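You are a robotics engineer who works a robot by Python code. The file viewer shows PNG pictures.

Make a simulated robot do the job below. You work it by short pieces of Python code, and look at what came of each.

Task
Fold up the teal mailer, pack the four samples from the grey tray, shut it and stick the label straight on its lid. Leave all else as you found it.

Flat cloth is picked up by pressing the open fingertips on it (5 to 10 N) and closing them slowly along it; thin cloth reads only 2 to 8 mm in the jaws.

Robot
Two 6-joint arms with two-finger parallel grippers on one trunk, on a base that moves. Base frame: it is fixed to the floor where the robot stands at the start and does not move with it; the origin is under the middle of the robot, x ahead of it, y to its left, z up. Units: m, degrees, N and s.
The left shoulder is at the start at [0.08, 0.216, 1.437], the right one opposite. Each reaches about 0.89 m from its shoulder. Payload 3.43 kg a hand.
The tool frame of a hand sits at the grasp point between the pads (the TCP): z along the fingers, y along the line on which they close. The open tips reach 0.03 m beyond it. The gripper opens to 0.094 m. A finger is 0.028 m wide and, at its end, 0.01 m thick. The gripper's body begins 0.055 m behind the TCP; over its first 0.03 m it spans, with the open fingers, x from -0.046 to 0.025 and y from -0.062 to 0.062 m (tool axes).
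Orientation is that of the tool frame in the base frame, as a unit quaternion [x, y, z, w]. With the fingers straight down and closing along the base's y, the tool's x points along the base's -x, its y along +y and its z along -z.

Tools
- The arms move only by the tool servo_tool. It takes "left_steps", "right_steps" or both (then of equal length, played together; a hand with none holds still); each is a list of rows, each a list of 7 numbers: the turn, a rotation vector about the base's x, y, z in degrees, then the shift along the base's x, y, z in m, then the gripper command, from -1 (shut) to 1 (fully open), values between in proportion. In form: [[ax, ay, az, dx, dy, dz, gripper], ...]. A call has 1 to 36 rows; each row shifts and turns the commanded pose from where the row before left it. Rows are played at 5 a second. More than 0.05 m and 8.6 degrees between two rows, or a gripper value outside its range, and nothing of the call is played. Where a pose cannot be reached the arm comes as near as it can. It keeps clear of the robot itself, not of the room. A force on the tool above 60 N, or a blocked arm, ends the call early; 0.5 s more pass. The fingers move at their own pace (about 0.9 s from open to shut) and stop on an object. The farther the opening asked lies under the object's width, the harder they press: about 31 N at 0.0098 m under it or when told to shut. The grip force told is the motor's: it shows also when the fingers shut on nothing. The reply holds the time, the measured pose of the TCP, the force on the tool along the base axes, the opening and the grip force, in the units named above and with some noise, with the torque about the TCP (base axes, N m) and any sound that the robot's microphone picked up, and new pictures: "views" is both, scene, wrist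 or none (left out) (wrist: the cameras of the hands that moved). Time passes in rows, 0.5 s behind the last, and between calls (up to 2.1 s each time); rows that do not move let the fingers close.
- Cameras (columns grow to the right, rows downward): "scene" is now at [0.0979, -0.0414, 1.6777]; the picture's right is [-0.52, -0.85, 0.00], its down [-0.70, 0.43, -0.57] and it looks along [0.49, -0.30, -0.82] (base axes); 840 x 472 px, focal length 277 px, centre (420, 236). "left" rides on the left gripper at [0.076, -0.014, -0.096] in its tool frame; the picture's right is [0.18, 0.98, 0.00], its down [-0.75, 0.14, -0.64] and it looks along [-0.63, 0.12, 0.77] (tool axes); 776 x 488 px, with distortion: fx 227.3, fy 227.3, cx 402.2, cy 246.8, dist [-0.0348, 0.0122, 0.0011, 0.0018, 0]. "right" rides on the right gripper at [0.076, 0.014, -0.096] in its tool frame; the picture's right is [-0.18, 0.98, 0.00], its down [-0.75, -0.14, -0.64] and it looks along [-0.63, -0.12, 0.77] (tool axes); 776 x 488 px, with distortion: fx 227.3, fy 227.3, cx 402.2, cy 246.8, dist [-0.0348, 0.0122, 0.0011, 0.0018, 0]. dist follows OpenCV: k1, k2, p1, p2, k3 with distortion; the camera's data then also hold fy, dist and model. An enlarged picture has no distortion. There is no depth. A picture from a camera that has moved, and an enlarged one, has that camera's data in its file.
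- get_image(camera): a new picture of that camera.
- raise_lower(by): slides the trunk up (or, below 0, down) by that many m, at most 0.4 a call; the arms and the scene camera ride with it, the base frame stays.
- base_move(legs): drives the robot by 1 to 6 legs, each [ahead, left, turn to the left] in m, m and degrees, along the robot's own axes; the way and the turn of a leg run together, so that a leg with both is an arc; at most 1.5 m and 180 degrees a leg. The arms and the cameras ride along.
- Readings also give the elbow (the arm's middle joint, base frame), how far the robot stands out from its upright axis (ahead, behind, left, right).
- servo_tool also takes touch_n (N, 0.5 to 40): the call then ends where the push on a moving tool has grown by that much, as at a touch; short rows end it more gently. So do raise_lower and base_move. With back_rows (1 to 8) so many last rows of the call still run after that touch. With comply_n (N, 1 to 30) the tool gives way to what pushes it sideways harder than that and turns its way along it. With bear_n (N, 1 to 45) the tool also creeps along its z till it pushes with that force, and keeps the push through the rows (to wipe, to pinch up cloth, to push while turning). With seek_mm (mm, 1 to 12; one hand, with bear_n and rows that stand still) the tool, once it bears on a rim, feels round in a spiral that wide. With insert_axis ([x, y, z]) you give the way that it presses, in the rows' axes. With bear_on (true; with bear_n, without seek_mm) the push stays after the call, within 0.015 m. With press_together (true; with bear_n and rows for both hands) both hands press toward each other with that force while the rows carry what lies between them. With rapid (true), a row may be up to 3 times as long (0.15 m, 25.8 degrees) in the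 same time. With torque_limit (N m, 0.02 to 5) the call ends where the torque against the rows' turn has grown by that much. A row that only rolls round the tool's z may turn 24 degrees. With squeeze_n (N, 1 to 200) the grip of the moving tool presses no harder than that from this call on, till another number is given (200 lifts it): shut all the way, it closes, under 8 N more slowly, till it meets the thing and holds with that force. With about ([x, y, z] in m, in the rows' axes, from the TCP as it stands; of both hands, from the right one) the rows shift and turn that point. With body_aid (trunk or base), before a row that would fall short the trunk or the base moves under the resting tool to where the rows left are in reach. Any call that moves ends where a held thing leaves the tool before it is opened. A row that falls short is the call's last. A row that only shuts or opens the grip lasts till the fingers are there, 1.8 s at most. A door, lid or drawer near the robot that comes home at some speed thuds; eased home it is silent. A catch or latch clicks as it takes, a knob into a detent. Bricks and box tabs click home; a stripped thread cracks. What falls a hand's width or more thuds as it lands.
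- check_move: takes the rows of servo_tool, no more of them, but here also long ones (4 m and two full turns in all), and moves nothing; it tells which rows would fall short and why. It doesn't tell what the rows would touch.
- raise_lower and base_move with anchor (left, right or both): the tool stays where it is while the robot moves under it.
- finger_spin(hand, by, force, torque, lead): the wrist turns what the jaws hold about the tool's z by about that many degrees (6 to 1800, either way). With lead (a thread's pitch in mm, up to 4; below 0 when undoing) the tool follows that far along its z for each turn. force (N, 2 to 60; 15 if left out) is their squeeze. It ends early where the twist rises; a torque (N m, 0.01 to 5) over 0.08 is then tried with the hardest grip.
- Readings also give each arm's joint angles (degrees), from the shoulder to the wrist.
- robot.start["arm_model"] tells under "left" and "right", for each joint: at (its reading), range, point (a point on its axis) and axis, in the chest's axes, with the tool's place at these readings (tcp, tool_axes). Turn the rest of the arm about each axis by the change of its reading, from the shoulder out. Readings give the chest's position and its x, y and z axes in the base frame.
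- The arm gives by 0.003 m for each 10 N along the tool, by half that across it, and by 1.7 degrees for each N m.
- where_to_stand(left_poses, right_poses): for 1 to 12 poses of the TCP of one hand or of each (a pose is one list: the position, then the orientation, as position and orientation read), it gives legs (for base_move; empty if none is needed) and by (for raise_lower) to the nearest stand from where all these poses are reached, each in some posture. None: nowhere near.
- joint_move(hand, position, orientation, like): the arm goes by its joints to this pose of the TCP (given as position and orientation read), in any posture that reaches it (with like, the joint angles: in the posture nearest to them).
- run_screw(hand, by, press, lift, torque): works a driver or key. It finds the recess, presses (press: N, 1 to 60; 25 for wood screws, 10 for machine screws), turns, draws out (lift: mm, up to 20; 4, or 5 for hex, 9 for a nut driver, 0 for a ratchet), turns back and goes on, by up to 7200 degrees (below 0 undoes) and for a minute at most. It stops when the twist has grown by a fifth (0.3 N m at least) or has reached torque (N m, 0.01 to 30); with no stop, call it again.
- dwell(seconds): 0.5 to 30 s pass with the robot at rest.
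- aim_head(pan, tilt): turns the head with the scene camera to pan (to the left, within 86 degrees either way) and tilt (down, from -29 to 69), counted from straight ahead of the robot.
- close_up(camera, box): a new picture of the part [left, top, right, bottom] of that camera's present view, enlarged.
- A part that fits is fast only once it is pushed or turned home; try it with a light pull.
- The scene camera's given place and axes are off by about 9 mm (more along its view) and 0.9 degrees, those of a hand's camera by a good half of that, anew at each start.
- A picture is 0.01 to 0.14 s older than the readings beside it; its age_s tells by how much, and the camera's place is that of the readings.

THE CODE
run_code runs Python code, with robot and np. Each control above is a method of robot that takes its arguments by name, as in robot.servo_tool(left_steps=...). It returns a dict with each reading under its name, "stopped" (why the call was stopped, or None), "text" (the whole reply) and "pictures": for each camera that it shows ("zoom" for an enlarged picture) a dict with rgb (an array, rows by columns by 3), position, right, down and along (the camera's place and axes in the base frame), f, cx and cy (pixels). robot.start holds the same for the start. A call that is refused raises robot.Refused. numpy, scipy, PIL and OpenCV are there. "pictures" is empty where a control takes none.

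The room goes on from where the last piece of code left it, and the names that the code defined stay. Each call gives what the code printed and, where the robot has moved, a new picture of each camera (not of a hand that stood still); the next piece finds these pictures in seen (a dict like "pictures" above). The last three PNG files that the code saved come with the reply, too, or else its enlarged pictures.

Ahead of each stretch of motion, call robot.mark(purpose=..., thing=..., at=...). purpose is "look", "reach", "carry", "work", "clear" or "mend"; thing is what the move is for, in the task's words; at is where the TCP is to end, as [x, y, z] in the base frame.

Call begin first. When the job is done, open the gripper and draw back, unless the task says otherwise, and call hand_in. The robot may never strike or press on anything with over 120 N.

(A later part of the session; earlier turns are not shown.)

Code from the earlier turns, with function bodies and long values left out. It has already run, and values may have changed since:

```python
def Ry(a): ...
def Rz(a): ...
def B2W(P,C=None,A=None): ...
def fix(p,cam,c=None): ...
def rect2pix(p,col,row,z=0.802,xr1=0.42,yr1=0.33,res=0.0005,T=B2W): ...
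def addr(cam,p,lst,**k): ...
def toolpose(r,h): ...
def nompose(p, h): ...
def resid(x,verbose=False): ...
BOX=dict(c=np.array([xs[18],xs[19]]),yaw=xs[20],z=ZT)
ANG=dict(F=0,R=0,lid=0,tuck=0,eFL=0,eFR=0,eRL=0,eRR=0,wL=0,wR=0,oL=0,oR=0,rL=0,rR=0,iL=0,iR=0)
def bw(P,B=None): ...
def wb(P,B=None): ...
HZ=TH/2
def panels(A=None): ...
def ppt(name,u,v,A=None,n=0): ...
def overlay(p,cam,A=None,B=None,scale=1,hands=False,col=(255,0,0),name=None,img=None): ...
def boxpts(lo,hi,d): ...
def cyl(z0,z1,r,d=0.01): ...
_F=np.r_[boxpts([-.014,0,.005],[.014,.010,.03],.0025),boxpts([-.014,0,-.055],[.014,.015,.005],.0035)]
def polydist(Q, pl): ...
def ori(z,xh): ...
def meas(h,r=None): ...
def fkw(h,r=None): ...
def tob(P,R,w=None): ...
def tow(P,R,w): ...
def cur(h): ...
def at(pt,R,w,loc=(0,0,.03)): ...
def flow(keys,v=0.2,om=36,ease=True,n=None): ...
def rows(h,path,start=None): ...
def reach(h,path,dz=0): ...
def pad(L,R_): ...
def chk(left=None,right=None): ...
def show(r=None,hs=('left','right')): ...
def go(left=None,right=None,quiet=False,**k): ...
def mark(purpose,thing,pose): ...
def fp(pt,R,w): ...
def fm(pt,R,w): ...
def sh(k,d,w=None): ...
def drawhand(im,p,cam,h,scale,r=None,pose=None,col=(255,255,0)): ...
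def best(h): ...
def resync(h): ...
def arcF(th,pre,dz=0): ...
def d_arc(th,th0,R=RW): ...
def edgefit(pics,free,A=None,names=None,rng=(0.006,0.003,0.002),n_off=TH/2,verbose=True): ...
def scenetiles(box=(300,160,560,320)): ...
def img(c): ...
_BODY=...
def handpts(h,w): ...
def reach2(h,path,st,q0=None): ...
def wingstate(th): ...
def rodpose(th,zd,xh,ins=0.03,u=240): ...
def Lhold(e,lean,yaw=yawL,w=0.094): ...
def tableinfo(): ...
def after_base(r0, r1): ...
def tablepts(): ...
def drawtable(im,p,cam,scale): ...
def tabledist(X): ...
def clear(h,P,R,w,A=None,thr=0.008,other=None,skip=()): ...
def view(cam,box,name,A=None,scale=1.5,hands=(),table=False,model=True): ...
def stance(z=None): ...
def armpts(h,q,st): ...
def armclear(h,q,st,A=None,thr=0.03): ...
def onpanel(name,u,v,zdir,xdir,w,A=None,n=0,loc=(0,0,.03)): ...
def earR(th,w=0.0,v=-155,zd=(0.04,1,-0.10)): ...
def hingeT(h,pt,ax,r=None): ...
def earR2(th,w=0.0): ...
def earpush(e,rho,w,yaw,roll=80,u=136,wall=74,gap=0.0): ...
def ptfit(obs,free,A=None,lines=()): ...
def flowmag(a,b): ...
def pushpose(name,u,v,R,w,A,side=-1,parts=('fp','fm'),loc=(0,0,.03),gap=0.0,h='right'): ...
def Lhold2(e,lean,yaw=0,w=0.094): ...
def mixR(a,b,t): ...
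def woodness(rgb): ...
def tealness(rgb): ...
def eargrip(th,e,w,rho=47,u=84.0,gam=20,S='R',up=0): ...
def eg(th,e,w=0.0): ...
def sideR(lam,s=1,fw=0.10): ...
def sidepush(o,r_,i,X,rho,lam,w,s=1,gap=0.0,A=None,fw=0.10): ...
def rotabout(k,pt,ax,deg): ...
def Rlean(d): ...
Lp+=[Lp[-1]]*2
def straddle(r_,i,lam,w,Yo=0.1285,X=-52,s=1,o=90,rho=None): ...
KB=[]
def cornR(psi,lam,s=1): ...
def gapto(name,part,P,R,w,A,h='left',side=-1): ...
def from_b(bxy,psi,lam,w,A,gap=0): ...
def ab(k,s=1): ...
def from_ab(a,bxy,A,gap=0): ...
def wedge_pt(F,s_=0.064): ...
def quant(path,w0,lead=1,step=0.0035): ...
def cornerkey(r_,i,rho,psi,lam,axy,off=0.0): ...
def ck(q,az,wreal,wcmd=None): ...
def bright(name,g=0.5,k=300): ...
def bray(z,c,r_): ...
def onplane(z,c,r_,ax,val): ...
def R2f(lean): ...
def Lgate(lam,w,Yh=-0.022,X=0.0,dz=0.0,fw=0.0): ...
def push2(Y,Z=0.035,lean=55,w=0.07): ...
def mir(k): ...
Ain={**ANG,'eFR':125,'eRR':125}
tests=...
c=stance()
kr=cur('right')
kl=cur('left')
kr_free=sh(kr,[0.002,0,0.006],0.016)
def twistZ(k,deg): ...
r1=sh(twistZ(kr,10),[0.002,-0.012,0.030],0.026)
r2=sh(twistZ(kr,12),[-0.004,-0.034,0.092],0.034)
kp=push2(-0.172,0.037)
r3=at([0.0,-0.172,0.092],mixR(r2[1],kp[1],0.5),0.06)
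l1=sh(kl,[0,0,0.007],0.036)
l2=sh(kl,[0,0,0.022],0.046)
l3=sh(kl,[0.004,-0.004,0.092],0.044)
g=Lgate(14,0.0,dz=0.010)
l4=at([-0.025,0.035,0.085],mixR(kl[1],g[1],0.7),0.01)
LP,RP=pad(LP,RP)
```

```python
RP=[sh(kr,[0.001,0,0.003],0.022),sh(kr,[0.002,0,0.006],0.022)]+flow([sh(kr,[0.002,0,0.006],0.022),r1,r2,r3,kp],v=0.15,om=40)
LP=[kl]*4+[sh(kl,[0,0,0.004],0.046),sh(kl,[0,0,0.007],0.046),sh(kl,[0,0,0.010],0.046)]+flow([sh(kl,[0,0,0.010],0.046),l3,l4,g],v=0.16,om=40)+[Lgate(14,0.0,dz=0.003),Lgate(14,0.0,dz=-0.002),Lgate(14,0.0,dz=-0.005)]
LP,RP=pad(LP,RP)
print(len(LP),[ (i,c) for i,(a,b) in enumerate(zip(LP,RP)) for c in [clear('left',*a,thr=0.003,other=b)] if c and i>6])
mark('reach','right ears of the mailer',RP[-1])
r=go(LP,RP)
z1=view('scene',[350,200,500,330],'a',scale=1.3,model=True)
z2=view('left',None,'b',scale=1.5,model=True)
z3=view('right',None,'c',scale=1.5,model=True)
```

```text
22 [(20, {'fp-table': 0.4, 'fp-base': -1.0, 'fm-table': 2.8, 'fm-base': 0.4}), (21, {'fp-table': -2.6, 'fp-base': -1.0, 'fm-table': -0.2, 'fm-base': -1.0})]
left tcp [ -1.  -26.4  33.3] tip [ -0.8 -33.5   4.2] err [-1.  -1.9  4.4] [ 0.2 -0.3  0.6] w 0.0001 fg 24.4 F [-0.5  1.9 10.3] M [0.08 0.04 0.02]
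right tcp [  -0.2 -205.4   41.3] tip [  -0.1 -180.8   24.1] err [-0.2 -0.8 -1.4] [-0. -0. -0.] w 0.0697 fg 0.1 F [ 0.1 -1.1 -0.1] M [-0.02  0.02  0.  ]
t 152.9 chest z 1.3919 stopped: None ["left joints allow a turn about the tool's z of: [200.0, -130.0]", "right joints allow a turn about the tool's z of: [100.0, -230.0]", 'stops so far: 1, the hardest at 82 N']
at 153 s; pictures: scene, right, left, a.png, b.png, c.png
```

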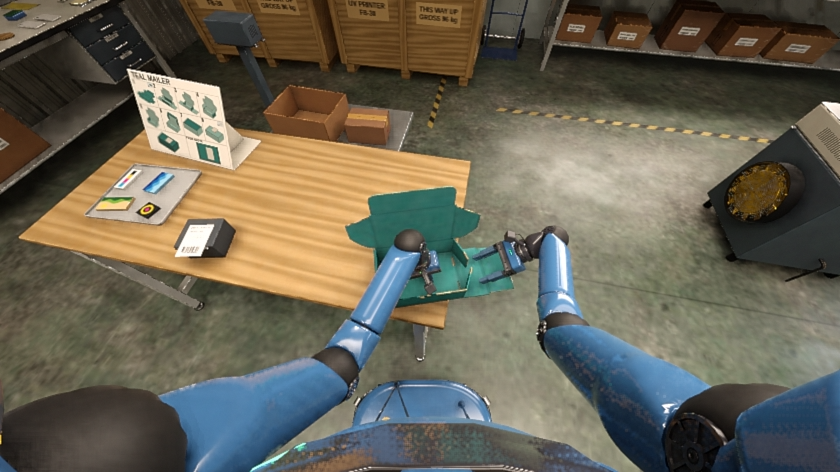

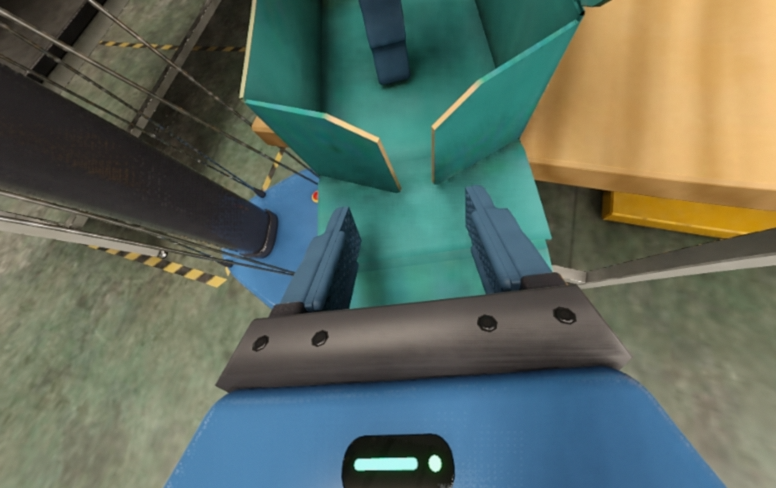

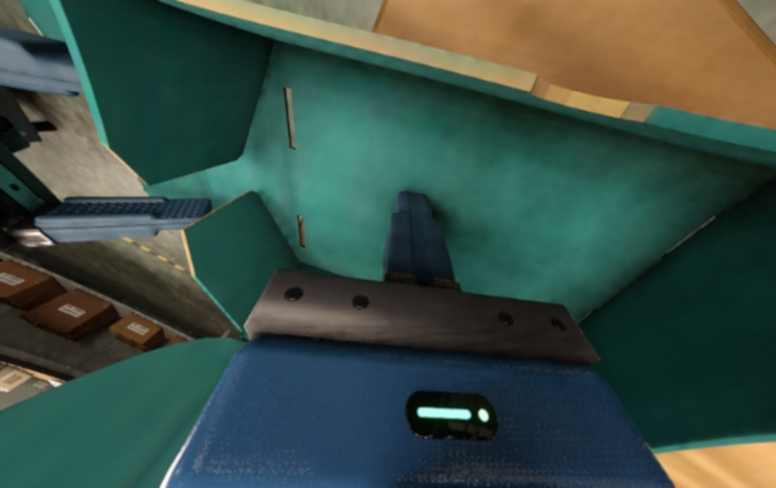

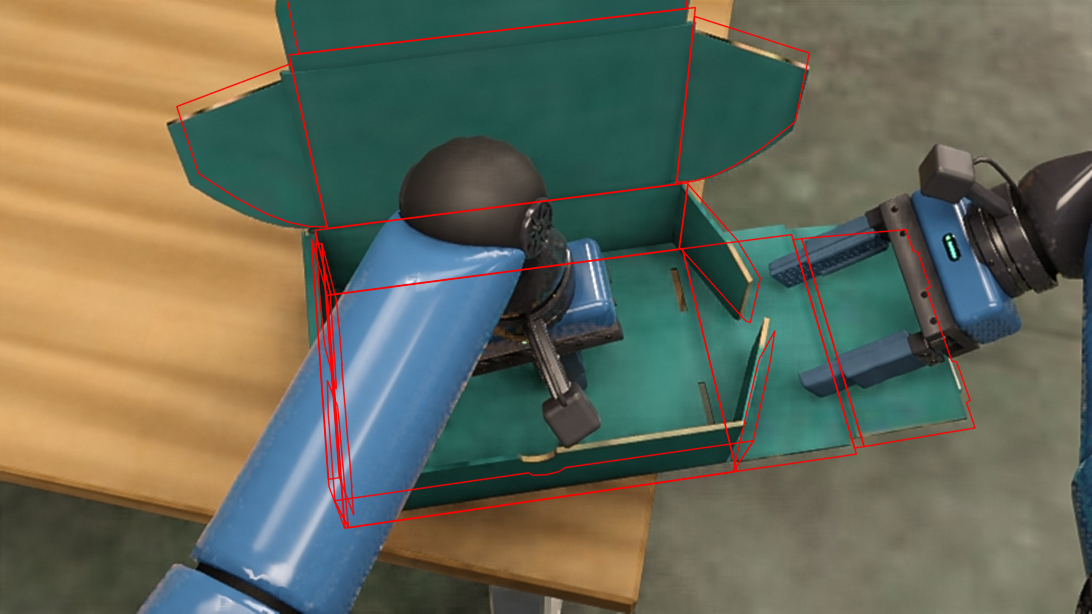

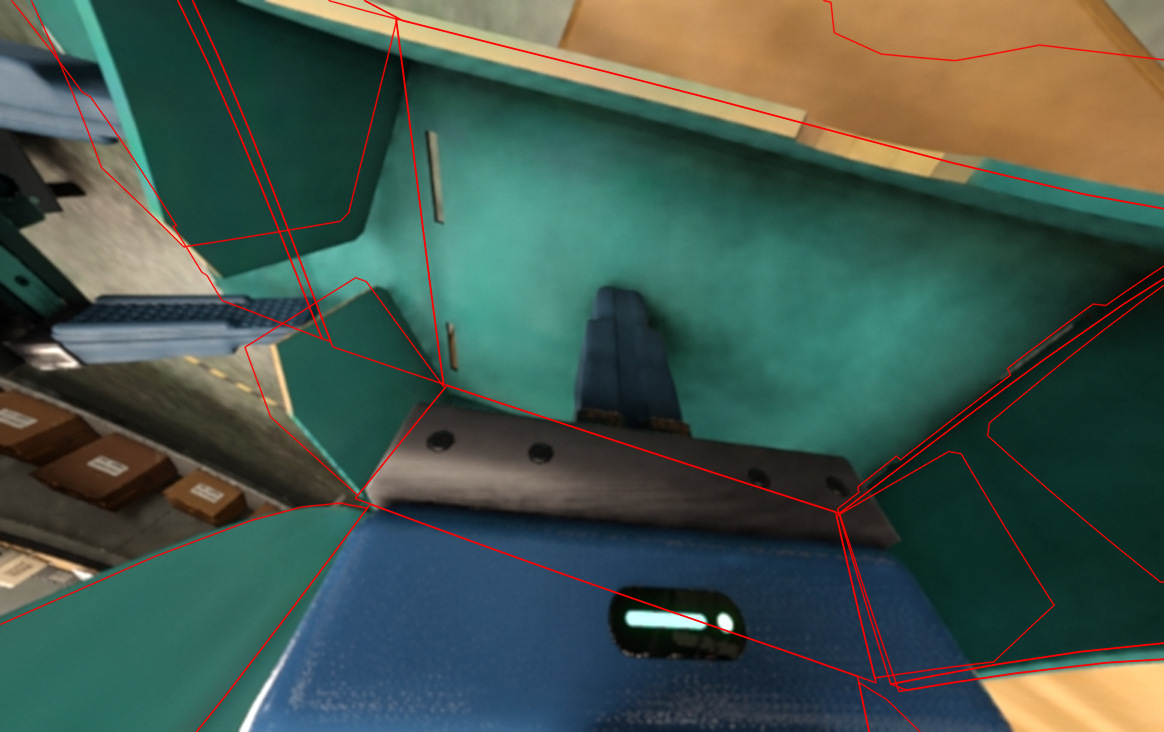

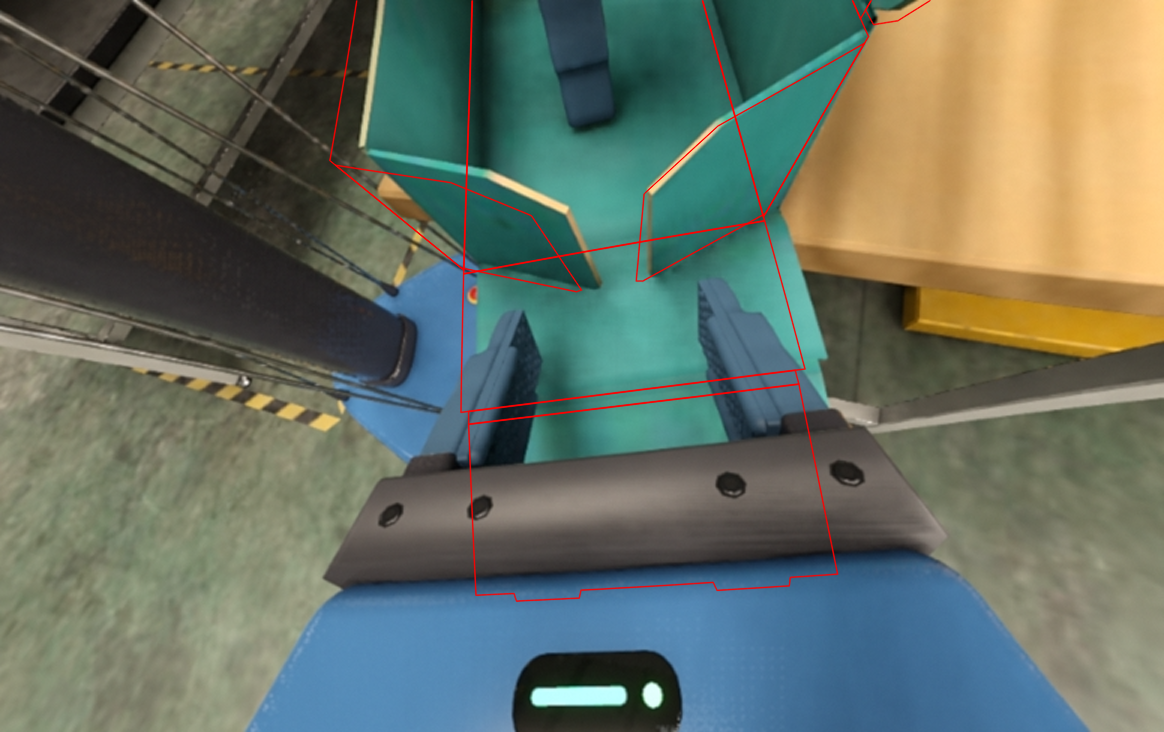

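```python
obs=[(z3,363,148,'F',-159.1,-122.8),(z3,488,173,'eFR',-153.7,-175.3),(z3,570,209,'eFR',-141.5,-199.9),(z3,600,286,'eFR',-88,-199.9),(z3,716,124,'eRR',153.7,-175.3),(z3,648,192,'eRR',141.5,-199.9),(z3,650,276,'eRR',88,-199.9),(z3,866,33,'eRR',157,-122.8),(z3,827,358,'oR',82,-204.3),
(z1,167,124,'wL',286,183),(z1,807,68,'wR',286,-183),(z1,281,71,'lid',315.8,114.9),(z1,968,417,'iR',-75.3,-286.8),(z1,742,423,'F',-159.1,-122.8),(z1,848,444,'oR',-82,-204.3),(z1,785,226,'oR',82,-204.3),(z1,521,456,'F',-159.1,10.8),(z1,304,230,'oL',82,204.3)]
A2,B2=ptfit(obs,['x','y','yaw','F','R','lid','eFR','eRR','iR','wR'],A={'F':89,'R':89})
ANG.update(A2);BOX.update(B2);print(BOX);tableinfo();show()
```

```text
{'x': 7.0, 'y': 3.2, 'yaw': 0.3, 'F': 87.3, 'R': 88.8, 'lid': -1.8, 'eFR': 64.9, 'eRR': 66.1, 'iR': -1.4, 'wR': 16.0} res [1.1 0.3 1.  0.6 0.3 0.4 0.8 0.4 2.1 1.7 0.  1.3 1.4 1.4 1.1 1.5 1.1 0.7]
{'c': array([ 0.4547, -0.6203]), 'yaw': np.float64(-0.4821634801466096), 'z': 0.8005}
corner [-0.162 -0.051] X0 -0.143 Y0 -0.111 slope 0.373
robot [-0.475  0.061] -8.7
left tcp [ -8.1 -29.6  33.3] tip [ -8.  -36.8   4.2] err [-1.  -1.9  4.4] [ 0.2 -0.3  0.6] w 0.0001 fg 24.4 F [-0.5  1.9 10.3] M [0.08 0.04 0.02]
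right tcp [  -8.3 -208.6   41.3] tip [  -8.2 -184.1   24.1] err [-0.2 -0.8 -1.4] [-0. -0. -0.] w 0.0697 fg 0.1 F [ 0.1 -1.1 -0.1] M [-0.02  0.02  0.  ]
t 152.9 chest z 1.3919 stopped: None ["left joints allow a turn about the tool's z of: [200.0, -130.0]", "right joints allow a turn about the tool's z of: [100.0, -230.0]", 'stops so far: 1, the hardest at 82 N']
at 153 s; pictures: none, as the robot has not moved
```

```python
for Y in (-0.098,-0.096,-0.094):
    k=push2(Y)
    print(Y,[[e for e in range(60,136) if min(gapto(n,p,*k,{**ANG,n:e},h='right') for p in ('fp','fm'))>=0][:1] for n in ('eFR','eRR')])
YH=-0.024;DZ=-0.0065
G=lambda w,dz=DZ,lam=14: Lgate(lam,w,Yh=YH,X=0.001,dz=dz)
kl=cur('left')
LP=[sh(kl,[0,0,0.007]),G(0,0.002),G(0,-0.003),G(0)]
RP=flow([cur('right'),push2(-0.158),push2(-0.13),push2(-0.095)],v=0.055)
print(len(RP),[round(k[0][1]+.0246,3) for k in RP])
LP,RP=pad(LP,RP)
ws=[0.006,0.018,0.031,0.044,0.057,0.070,0.083,0.094]
LP2=[(G(0)[0],G(0)[1],ws[0])]+[(G(w)[0],G(w)[1],wn) for w,wn in zip(ws,ws[1:]+[0.094])]
print(clear('left',*G(0.094,0),A={**ANG,'eFR':126,'eRR':126},thr=0.01,other=RP[-1]),clear('left',*G(0.05,0),A={**ANG,'eFR':126,'eRR':126},thr=0.01,other=RP[-1]))
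mark('work','right ears of the mailer',RP[-1])
r=go(LP,RP)
z3=view('right',None,'c',A={'eFR':126,'eRR':126},scale=1.5,model=True)
```

```text
-0.098 [[125], [125]]
-0.096 [[127], [127]]
-0.094 [[129], [129]]
9 [np.float64(-0.179), np.float64(-0.17), np.float64(-0.16), np.float64(-0.149), np.float64(-0.139), np.float64(-0.129), np.float64(-0.118), np.float64(-0.108), np.float64(-0.103)]
{'fp-table': 2.4, 'fp-base': -0.0, 'hands': 20} {'fp-table': 2.4, 'fp-base': -0.0, 'fm-eFR': 7.2, 'fm-eRR': 4.5, 'hands': 21}
left tcp [  2.3 -27.9  32.6] tip [  2.5 -35.1   3.5] err [ 1.3 -1.5  5.2] [ 0.2 -0.1  0.3] w 0.0001 fg 24.5 F [-3.   1.6 12.8] M [0.09 0.09 0.03]
right tcp [  -1.8 -129.    40.1] tip [  -1.9 -104.5   22.8] err [-1.8 -1.4 -0.6] [-0.3 -0.1  0.3] w 0.0697 fg 0.1 F [ 0.1 -2.1 -0.8] M [-0.03  0.03  0.03]
t 155.0 chest z 1.3919 stopped: None ["left joints allow a turn about the tool's z of: [200.0, -130.0]", "right joints allow a turn about the tool's z of: [100.0, -240.0]", 'stops so far: 1, the hardest at 82 N']
at 155 s; pictures: scene, right, left, c.png
```

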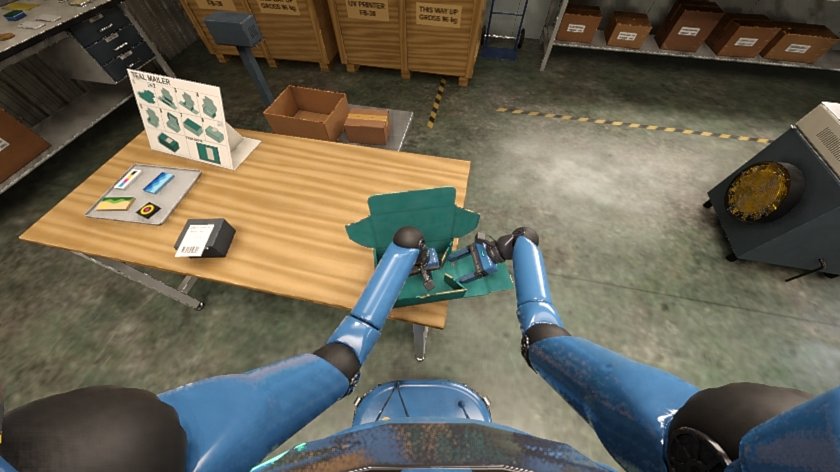

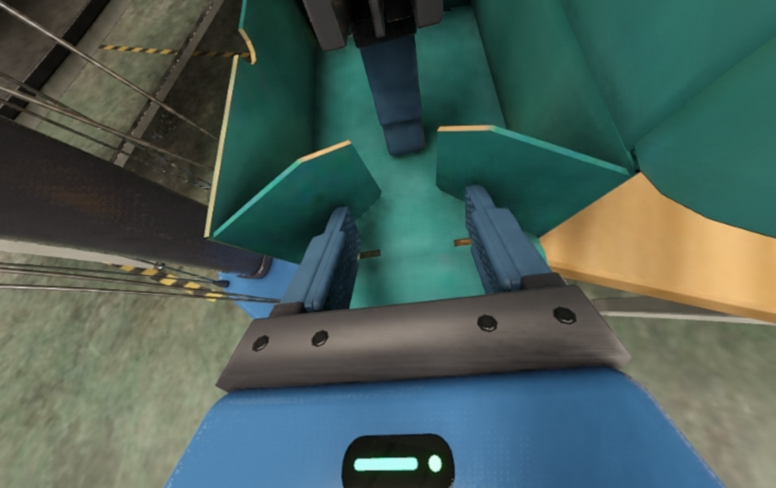

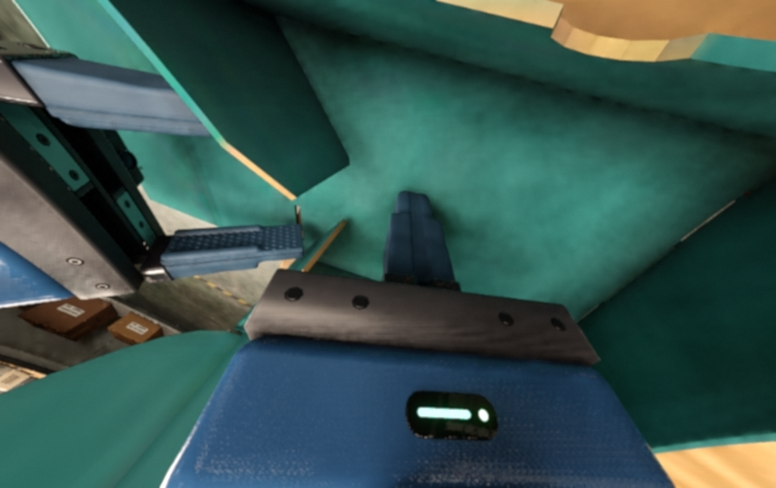

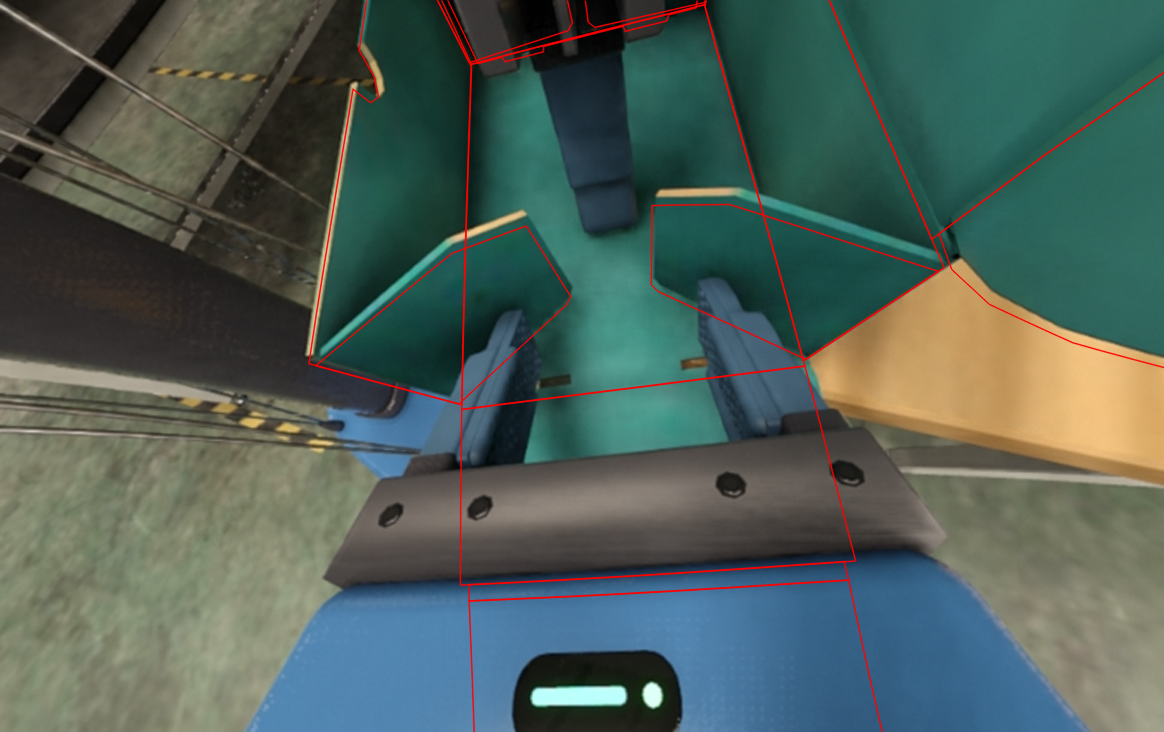

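```python
G=lambda w,dz=DZ,lam=14: Lgate(lam,w,Yh=YH,X=-0.0005,dz=dz)
LP2=[(G(0)[0],G(0)[1],ws[0])]+[(G(w)[0],G(w)[1],wn) for w,wn in zip(ws,ws[1:]+[0.094])]+[G(0.094,-0.009)]
mark('work','right ears of the mailer',LP2[-1])
r=go(LP2)
z3=view('right',None,'c',A={'eFR':126,'eRR':126},scale=1.5,model=False)
def p2(X,Y,Z,lean=55,w=0.07,yaw=0): return at([X,Y,Z],Rz(yaw)@R2f(lean),w)
rod=lambda X,Y,Z,lam=55,w=0.0,fw=0.25: at([X,Y,Z],sideR(lam,-1,fw),w)
KW=[cur('right'),p2(0,-0.165,0.030),p2(0.004,-0.180,0.080),p2(0.012,-0.178,0.132),p2(0.030,-0.178,0.137),p2(0.074,-0.178,0.137)]
PW=flow(KW[:5],v=0.15)+flow(KW[4:],v=0.06)
ke=rod(-0.010,-0.312,0.0)
KW2=[KW[-1],p2(0.050,-0.184,0.137),at([0.025,-0.23,0.125],mixR(KW[-1][1],ke[1],0.25),0.05),at([-0.005,-0.305,0.05],mixR(KW[-1][1],ke[1],0.8),0.01),ke]
PW2=flow(KW2,v=0.15,om=40)
Ag={**ANG,'eFR':97,'eRR':97}
for k in PW+PW2: print(np.round((k[0]+k[1][:,2]*.03)*1e3),round(k[2],3),clear('right',*k,A=Ag,thr=0.006,other=cur('left')))
chk(right=PW+PW2)
```

```text
left tcp [  1.1 -56.7  40.9] tip [  1.3 -62.   11.4] err [ 1.6 15.4  4.6] [ 3.8 -0.2  1. ] w 0.0902 fg 0.0 F [ 3.8 46.6 16.4] M [1.4  0.01 0.07]
right tcp [  -1.1 -144.8   43.2] tip [  -0.9 -120.6   25.5] err [ -1.1 -17.2   2.5] [-1.3 -0.3 -0.1] w 0.0696 fg 0.0 F [ -6.2 -45.9  -1.4] M [-0.35 -0.07  0.14]
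t 157.4 chest z 1.3917 stopped: None ["left joints allow a turn about the tool's z of: [210.0, -130.0]", 'stops so far: 1, the hardest at 82 N']
[   0. -119.   24.] 0.07 {'fp-eRR': -1.2, 'fm-eFR': -1.2, 'hands': 21}
[   0. -149.   26.] 0.07 {'hands': 24}
[   0. -167.   31.] 0.07 {}
[   2. -177.   55.] 0.07 {}
[   5. -180.   86.] 0.07 {}
[   8. -179.  116.] 0.07 {}
[  16. -178.  134.] 0.07 {}
[  30. -178.  137.] 0.07 {'fp-wR': -1.1}
[  35. -178.  137.] 0.07 {'fp-wR': -1.2}
[  46. -178.  137.] 0.07 {}
[  58. -178.  137.] 0.07 {}
[  69. -178.  137.] 0.07 {}
[  74. -178.  137.] 0.07 {}
[  61. -180.  137.] 0.07 {}
[  44. -189.  136.] 0.069 {}
[  35. -204.  133.] 0.063 {}
[  29. -220.  129.] 0.055 {}
[  24. -233.  124.] 0.048 {}
[  18. -246.  117.] 0.042 {}
[  13. -259.  109.] 0.036 {}
[   8. -271.   99.] 0.03 {}
[   4. -283.   88.] 0.025 {}
[   1. -293.   75.] 0.019 {}
[  -3. -300.   62.] 0.014 {}
[  -5. -306.   48.] 0.009 {}
[  -8. -309.   30.] 0.005 {}
[  -9. -312.   10.] 0.002 {}
[ -10. -312.   -0.] -0.0 {}
R 28 {'bad': [], 'lo': array([  10.,   18.,   33.,   48., -114.,  -45.]), 'hi': array([ 34.,  32.,  75.,  55., -95.,  81.]), 'step': np.float64(12.0)}
every row is in reach
at 157 s; pictures: scene, right, left, c.png
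```

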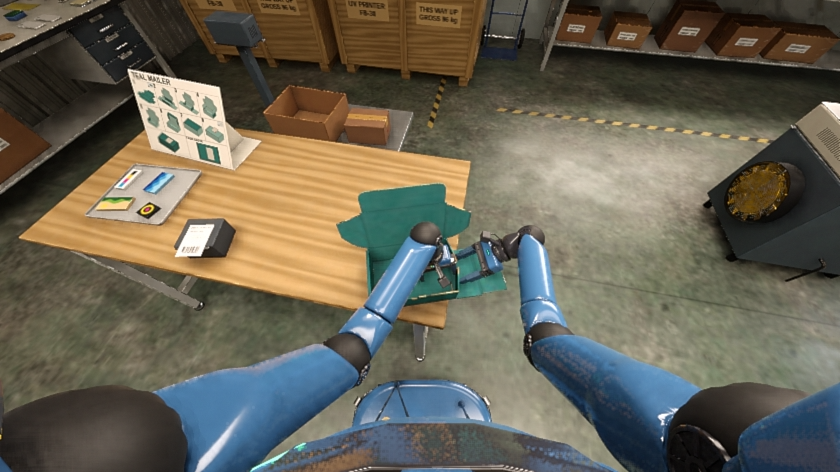

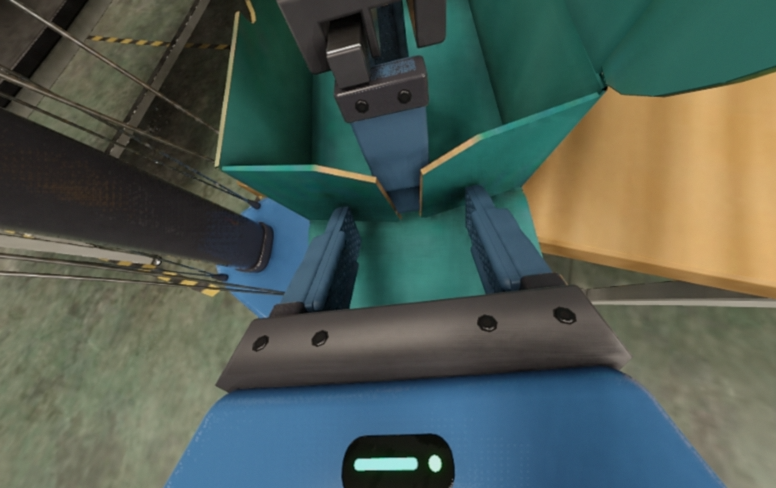

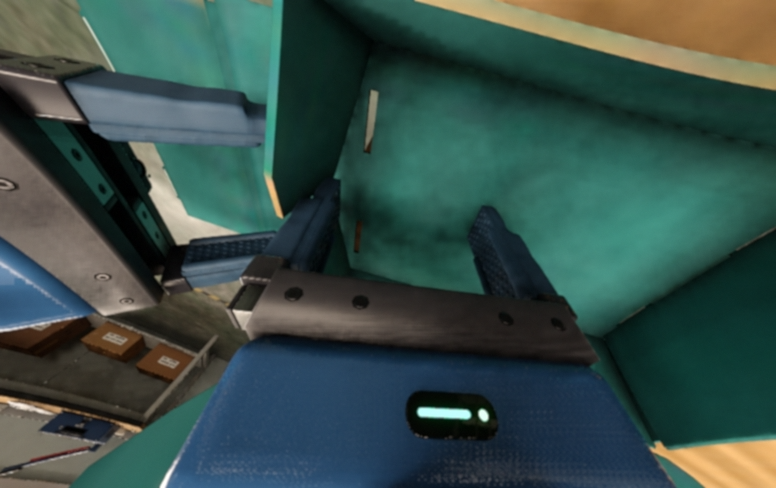

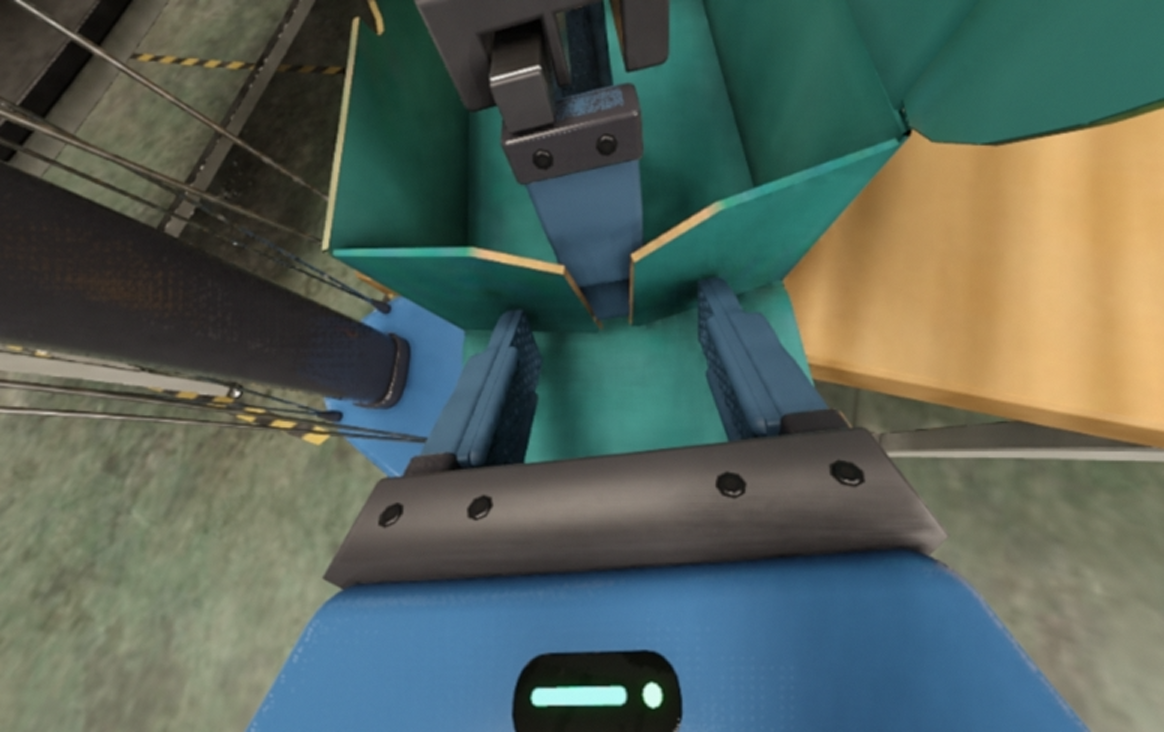

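```python
z1=view('scene',[330,190,500,330],'a',scale=1.3,model=False)
z2=view('left',None,'b',scale=1.5,model=False)
```

```text
at 157 s; pictures: a.png, b.png
```

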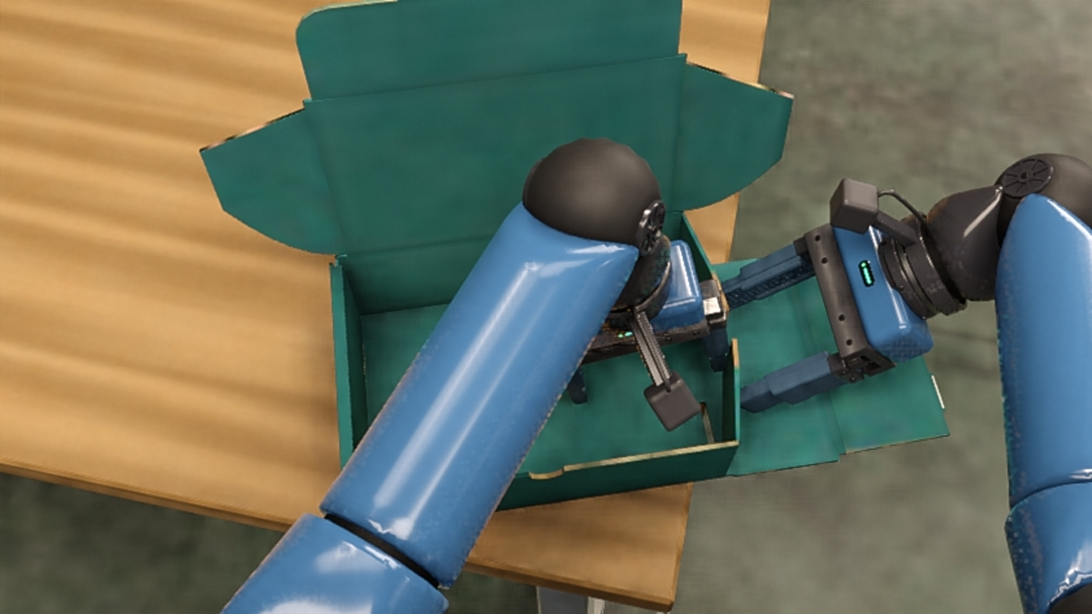

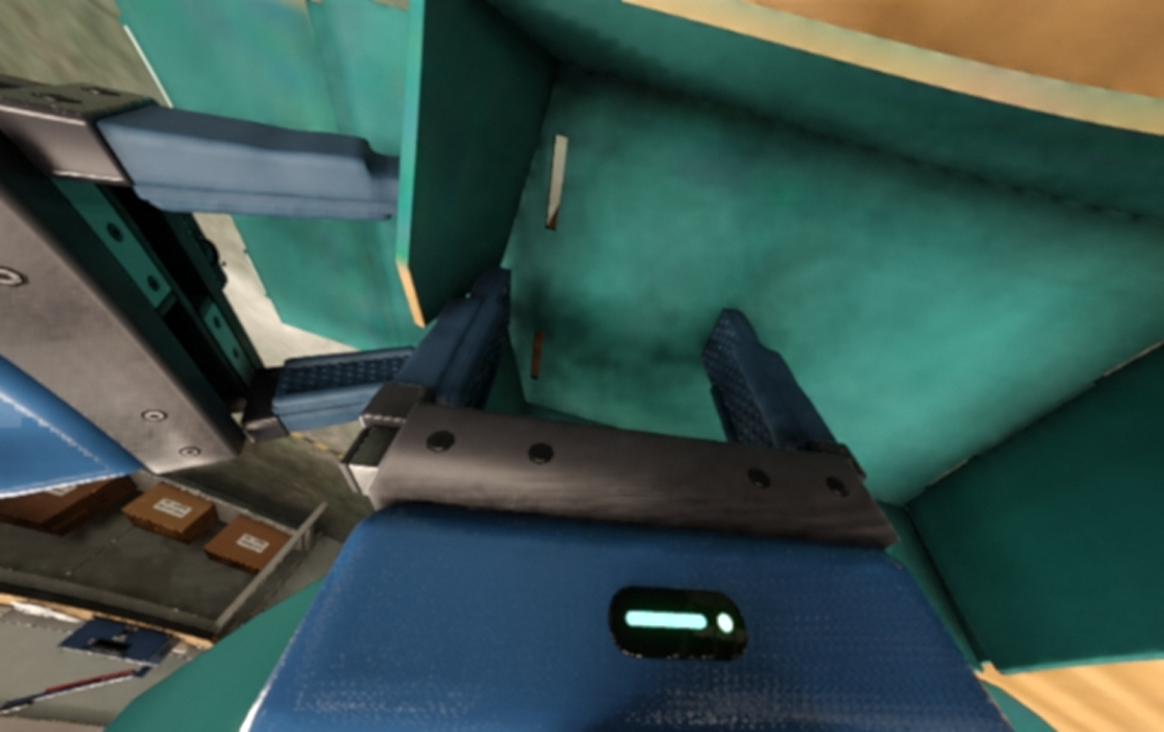

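```python
obs=[(z3,326,249,'F',-159.1,-122.8),(z3,471,250,'eFR',-153.7,-175.3),(z3,563,270,'eFR',-141.5,-199.9),(z3,603,329,'eFR',-88,-199.9),(z3,718,205,'eRR',153.7,-175.3),(z3,633,256,'eRR',141.5,-199.9),(z3,631,323,'eRR',88,-199.9),(z3,898,142,'eRR',157,-122.8),
(z1,201,150,'wL',286,183),(z1,793,97,'wR',286,-183),(z1,304,102,'lid',315.8,114.9),(z1,948,435,'iR',-75.3,-286.8),(z1,738,442,'F',-159.1,-122.8),(z1,837,460,'oR',-82,-204.3),(z1,530,475,'F',-159.1,10.8),(z1,332,263,'oL',82,204.3)]
A2,B2=ptfit(obs,['x','y','yaw','F','R','lid','eFR','eRR','iR','wR'],A={'eFR':85,'eRR':85})
ANG.update(A2);BOX.update(B2);print(BOX);tableinfo();show()
P,R,w=tob(*meas('left'));print('inner edge',P+R@np.array([0,w/2+.01,.03]),'outer',P+R@np.array([0,-w/2,.03]),R.round(3))
```

```text
{'x': 0.6, 'y': 23.1, 'yaw': 0.1, 'F': 86.2, 'R': 84.7, 'lid': 0.5, 'eFR': 78.3, 'eRR': 77.5, 'iR': -3.4, 'wR': 14.9} res [1.2 0.4 0.7 2.5 0.2 0.2 1.  0.5 0.3 1.  0.7 0.9 0.7 1.7 1.8 0.5]
{'c': array([ 0.4553, -0.5972]), 'yaw': np.float64(-0.3722007481939957), 'z': 0.8005}
corner [-0.163 -0.074] X0 -0.135 Y0 -0.135 slope 0.375
robot [-0.474  0.038] -8.8
left tcp [  0.5 -79.8  40.9] tip [  0.7 -85.1  11.4] err [ 1.6 15.4  4.6] [ 3.8 -0.2  1. ] w 0.0902 fg 0.0 F [ 3.9 46.6 16.4] M [1.4  0.01 0.07]
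right tcp [  -1.8 -167.9   43.2] tip [  -1.6 -143.7   25.5] err [ -1.1 -17.2   2.5] [-1.3 -0.3 -0.1] w 0.0696 fg 0.0 F [ -6.3 -45.8  -1.4] M [-0.35 -0.07  0.14]
t 157.4 chest z 1.3917 stopped: None ["left joints allow a turn about the tool's z of: [210.0, -130.0]", 'stops so far: 1, the hardest at 82 N']
inner edge [-0.0001 -0.0309  0.0016] outer [ 0.0013 -0.1295  0.0194] [[-1.    -0.014  0.006]
 [-0.015  0.984 -0.177]
 [-0.003 -0.177 -0.984]]
at 157 s; pictures: none, as the robot has not moved
```

```python
YH=-0.031
G=lambda lam,w=0.090,dz=-0.007: Lgate(lam,w,Yh=YH,X=-0.0005,dz=dz)
kl=cur('left');kr=cur('right')
mixk=lambda a,b,f:(a[0]*(1-f)+b[0]*f,mixR(a[1],b[1],f),b[2])
LP=[mixk(kl,G(12),0.5),G(12)]+[G(l) for l in (17,24,31,37,41,42,42,42,40,35,28,21,16,14)]+[G(14,dz=-0.009)]
RP=[mixk(kr,push2(-0.137),0.5),push2(-0.137)]+[push2(y) for y in (-0.137,-0.136,-0.135,-0.133,-0.128,-0.120,-0.112,-0.109)]
LP,RP=pad(LP,RP)
for i,(a,b) in enumerate(zip(LP,RP)):
    e=[e for e in range(60,136) if gapto('eFR','fm',*b,{**ANG,'eFR':e},h='right')>=0][0]
    print(i,e,clear('left',*sh(a,[0,0,0.006]),A={**ANG,'eFR':e,'eRR':e},thr=0.008,other=b,skip=('base',)))
chk(LP,RP)
```

```text
0 86 {'fp-table': 0.6, 'fm-eFR': -1.1, 'fm-eRR': -1.1, 'hands': 20}
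1 76 {'fp-table': 1.4, 'fm-eFR': 0.1, 'fm-eRR': 0.5, 'hands': 21}
2 76 {'fp-table': 1.4, 'fm-eFR': 2.6, 'fm-eRR': 3.0, 'hands': 21}
3 77 {'fp-table': 1.4, 'fm-eFR': 6.1, 'fm-eRR': 6.6, 'hands': 24}
4 78 {'fp-table': 1.4}
5 80 {'fp-table': 1.4}
6 86 {'fp-table': 1.4}
7 96 {'fp-table': 1.4, 'fm-eFR': 6.2, 'fm-eRR': 5.5}
8 108 {'fp-table': 1.4, 'fm-eFR': 4.2, 'fm-eRR': 4.4}
9 112 {'fp-table': 1.4}
10 112 {'fp-table': 1.4}
11 112 {'fp-table': 1.4, 'hands': 27}
12 112 {'fp-table': 1.4, 'hands': 21}
13 112 {'fp-table': 1.4, 'hands': 21}
14 112 {'fp-table': 1.4, 'hands': 21}
15 112 {'fp-table': 1.4, 'hands': 21}
16 112 {'fp-table': -0.6, 'hands': 21}
L 17 {'bad': [], 'lo': array([-29.,   6.,  77.,  10., -86.,  19.]), 'hi': array([-14.,  16.,  86.,  39., -76.,  38.]), 'step': np.float64(7.0)}
R 17 {'bad': [], 'lo': array([  7.,  17.,  60.,  51., -99.,  69.]), 'hi': array([ 11.,  18.,  62.,  52., -96.,  72.]), 'step': np.float64(1.0)}
every row is in reach
at 157 s; pictures: scene
```

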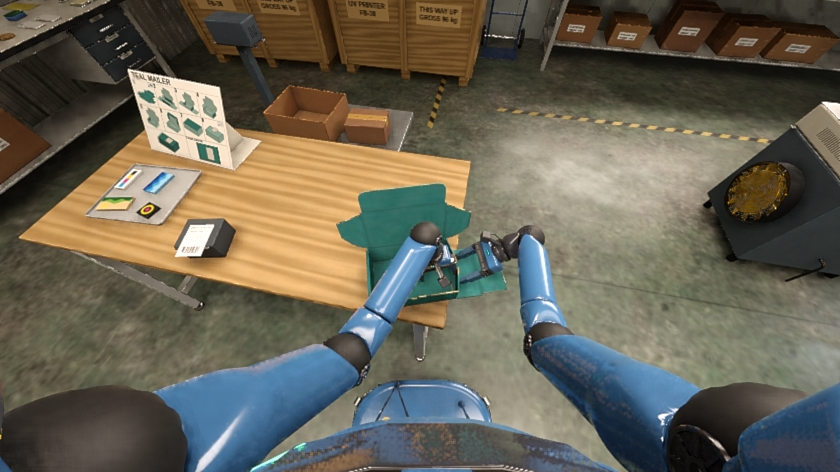

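```python
LP=[mixk(kl,G(12),0.5),G(12)]+[G(l) for l in (17,24,32,39,44,46,46,45,41,35,28,21,16,14)]+[G(14,dz=-0.009)]
LP,RP=pad(LP,RP)
mark('mend','right ears of the mailer',LP[-1])
r=go(LP,RP)
z3=view('right',None,'c',A={'eFR':112,'eRR':112},scale=1.5,model=True)
```

```text
left tcp [ -0.4 -77.4  43. ] tip [ -0.1 -84.3  13.8] err [ 0.1 -0.3  7.2] [ 0.7 -0.4  0.7] w 0.0896 fg 0.1 F [-0.9  0.3 16. ] M [0.74 0.07 0.05]
right tcp [  -1.1 -142.8   39.9] tip [  -1.1 -118.2   22.7] err [-1.1 -1.2 -0.8] [ 0.  -0.1  0.1] w 0.0696 fg 0.0 F [ 0.5 -1.8  0. ] M [-0.03 -0.   -0.01]
t 161.1 chest z 1.3918 stopped: None ["left joints allow a turn about the tool's z of: [210.0, -130.0]", "right joints allow a turn about the tool's z of: [100.0, -240.0]", 'stops so far: 1, the hardest at 82 N']
at 161 s; pictures: scene, right, left, c.png
```

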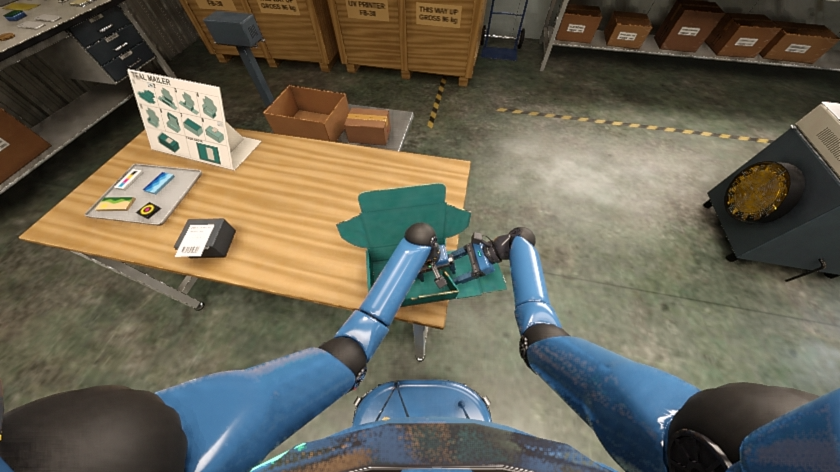

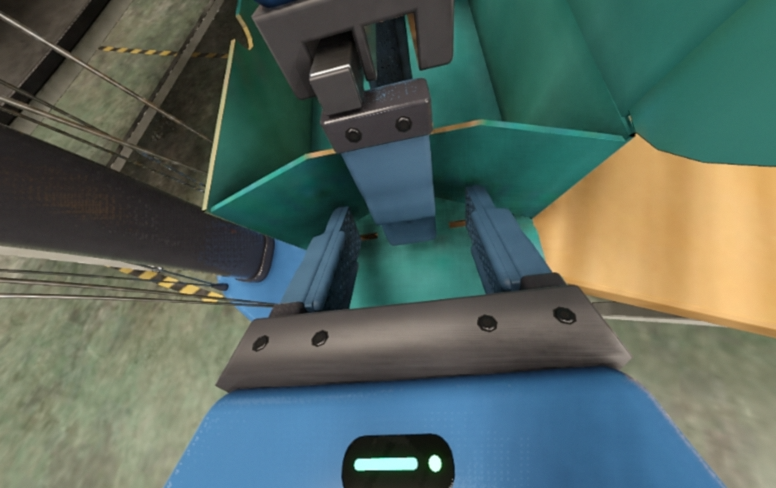

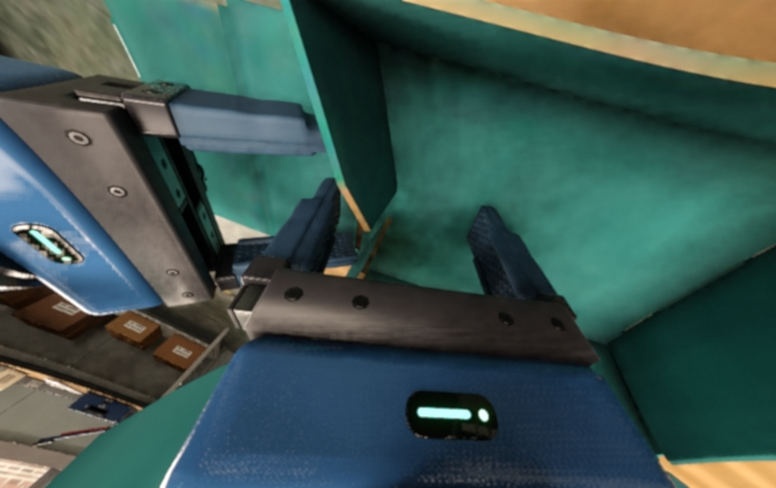

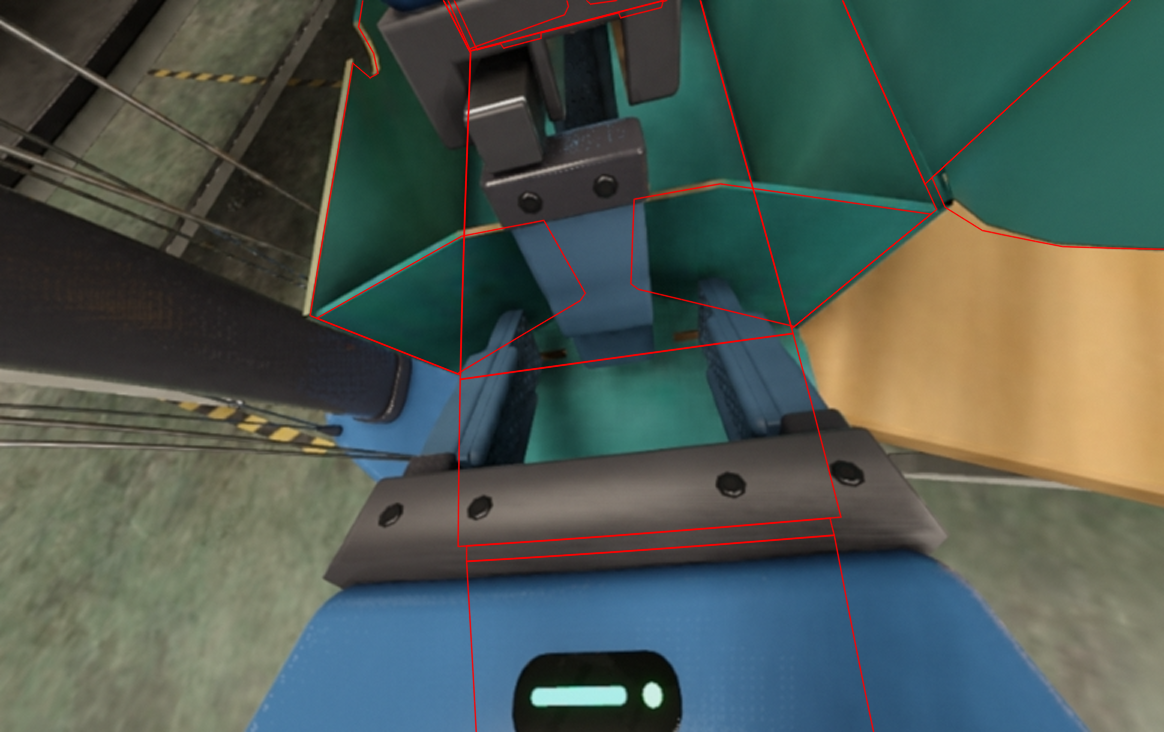

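```python
z1=view('scene',[410,185,500,260],'a',A={'eFR':112,'eRR':112},scale=1.3,model=True)
z2=view('right',[560,0,776,200],'b',A={'eFR':112,'eRR':112},scale=1.5,model=True)
for uv in ((181,150),(200,165.5),(227,183),(286,183)):
    p=ppt('wR',uv[0],-uv[1]);rad=np.hypot(p[1]+.1252,p[2]-HZ);print(uv,(p*1e3).round(1),'radius',round(rad*1e3,1),'flap edge',round(77.8-2.5*(rad*1e3-85.5)/76.1,1))
```

```text
(181, 150) [  81.9 -148.8  100.5] radius 102.1 flap edge 77.3
(200, 165.5) [  79.4 -163.8  119.8] radius 124.7 flap edge 76.5
(227, 183) [  77.2 -180.7  147.1] radius 156.1 flap edge 75.5
(286, 183) [  82.  -180.7  205.9] radius 212.1 flap edge 73.6
at 161 s; pictures: a.png, b.png
```

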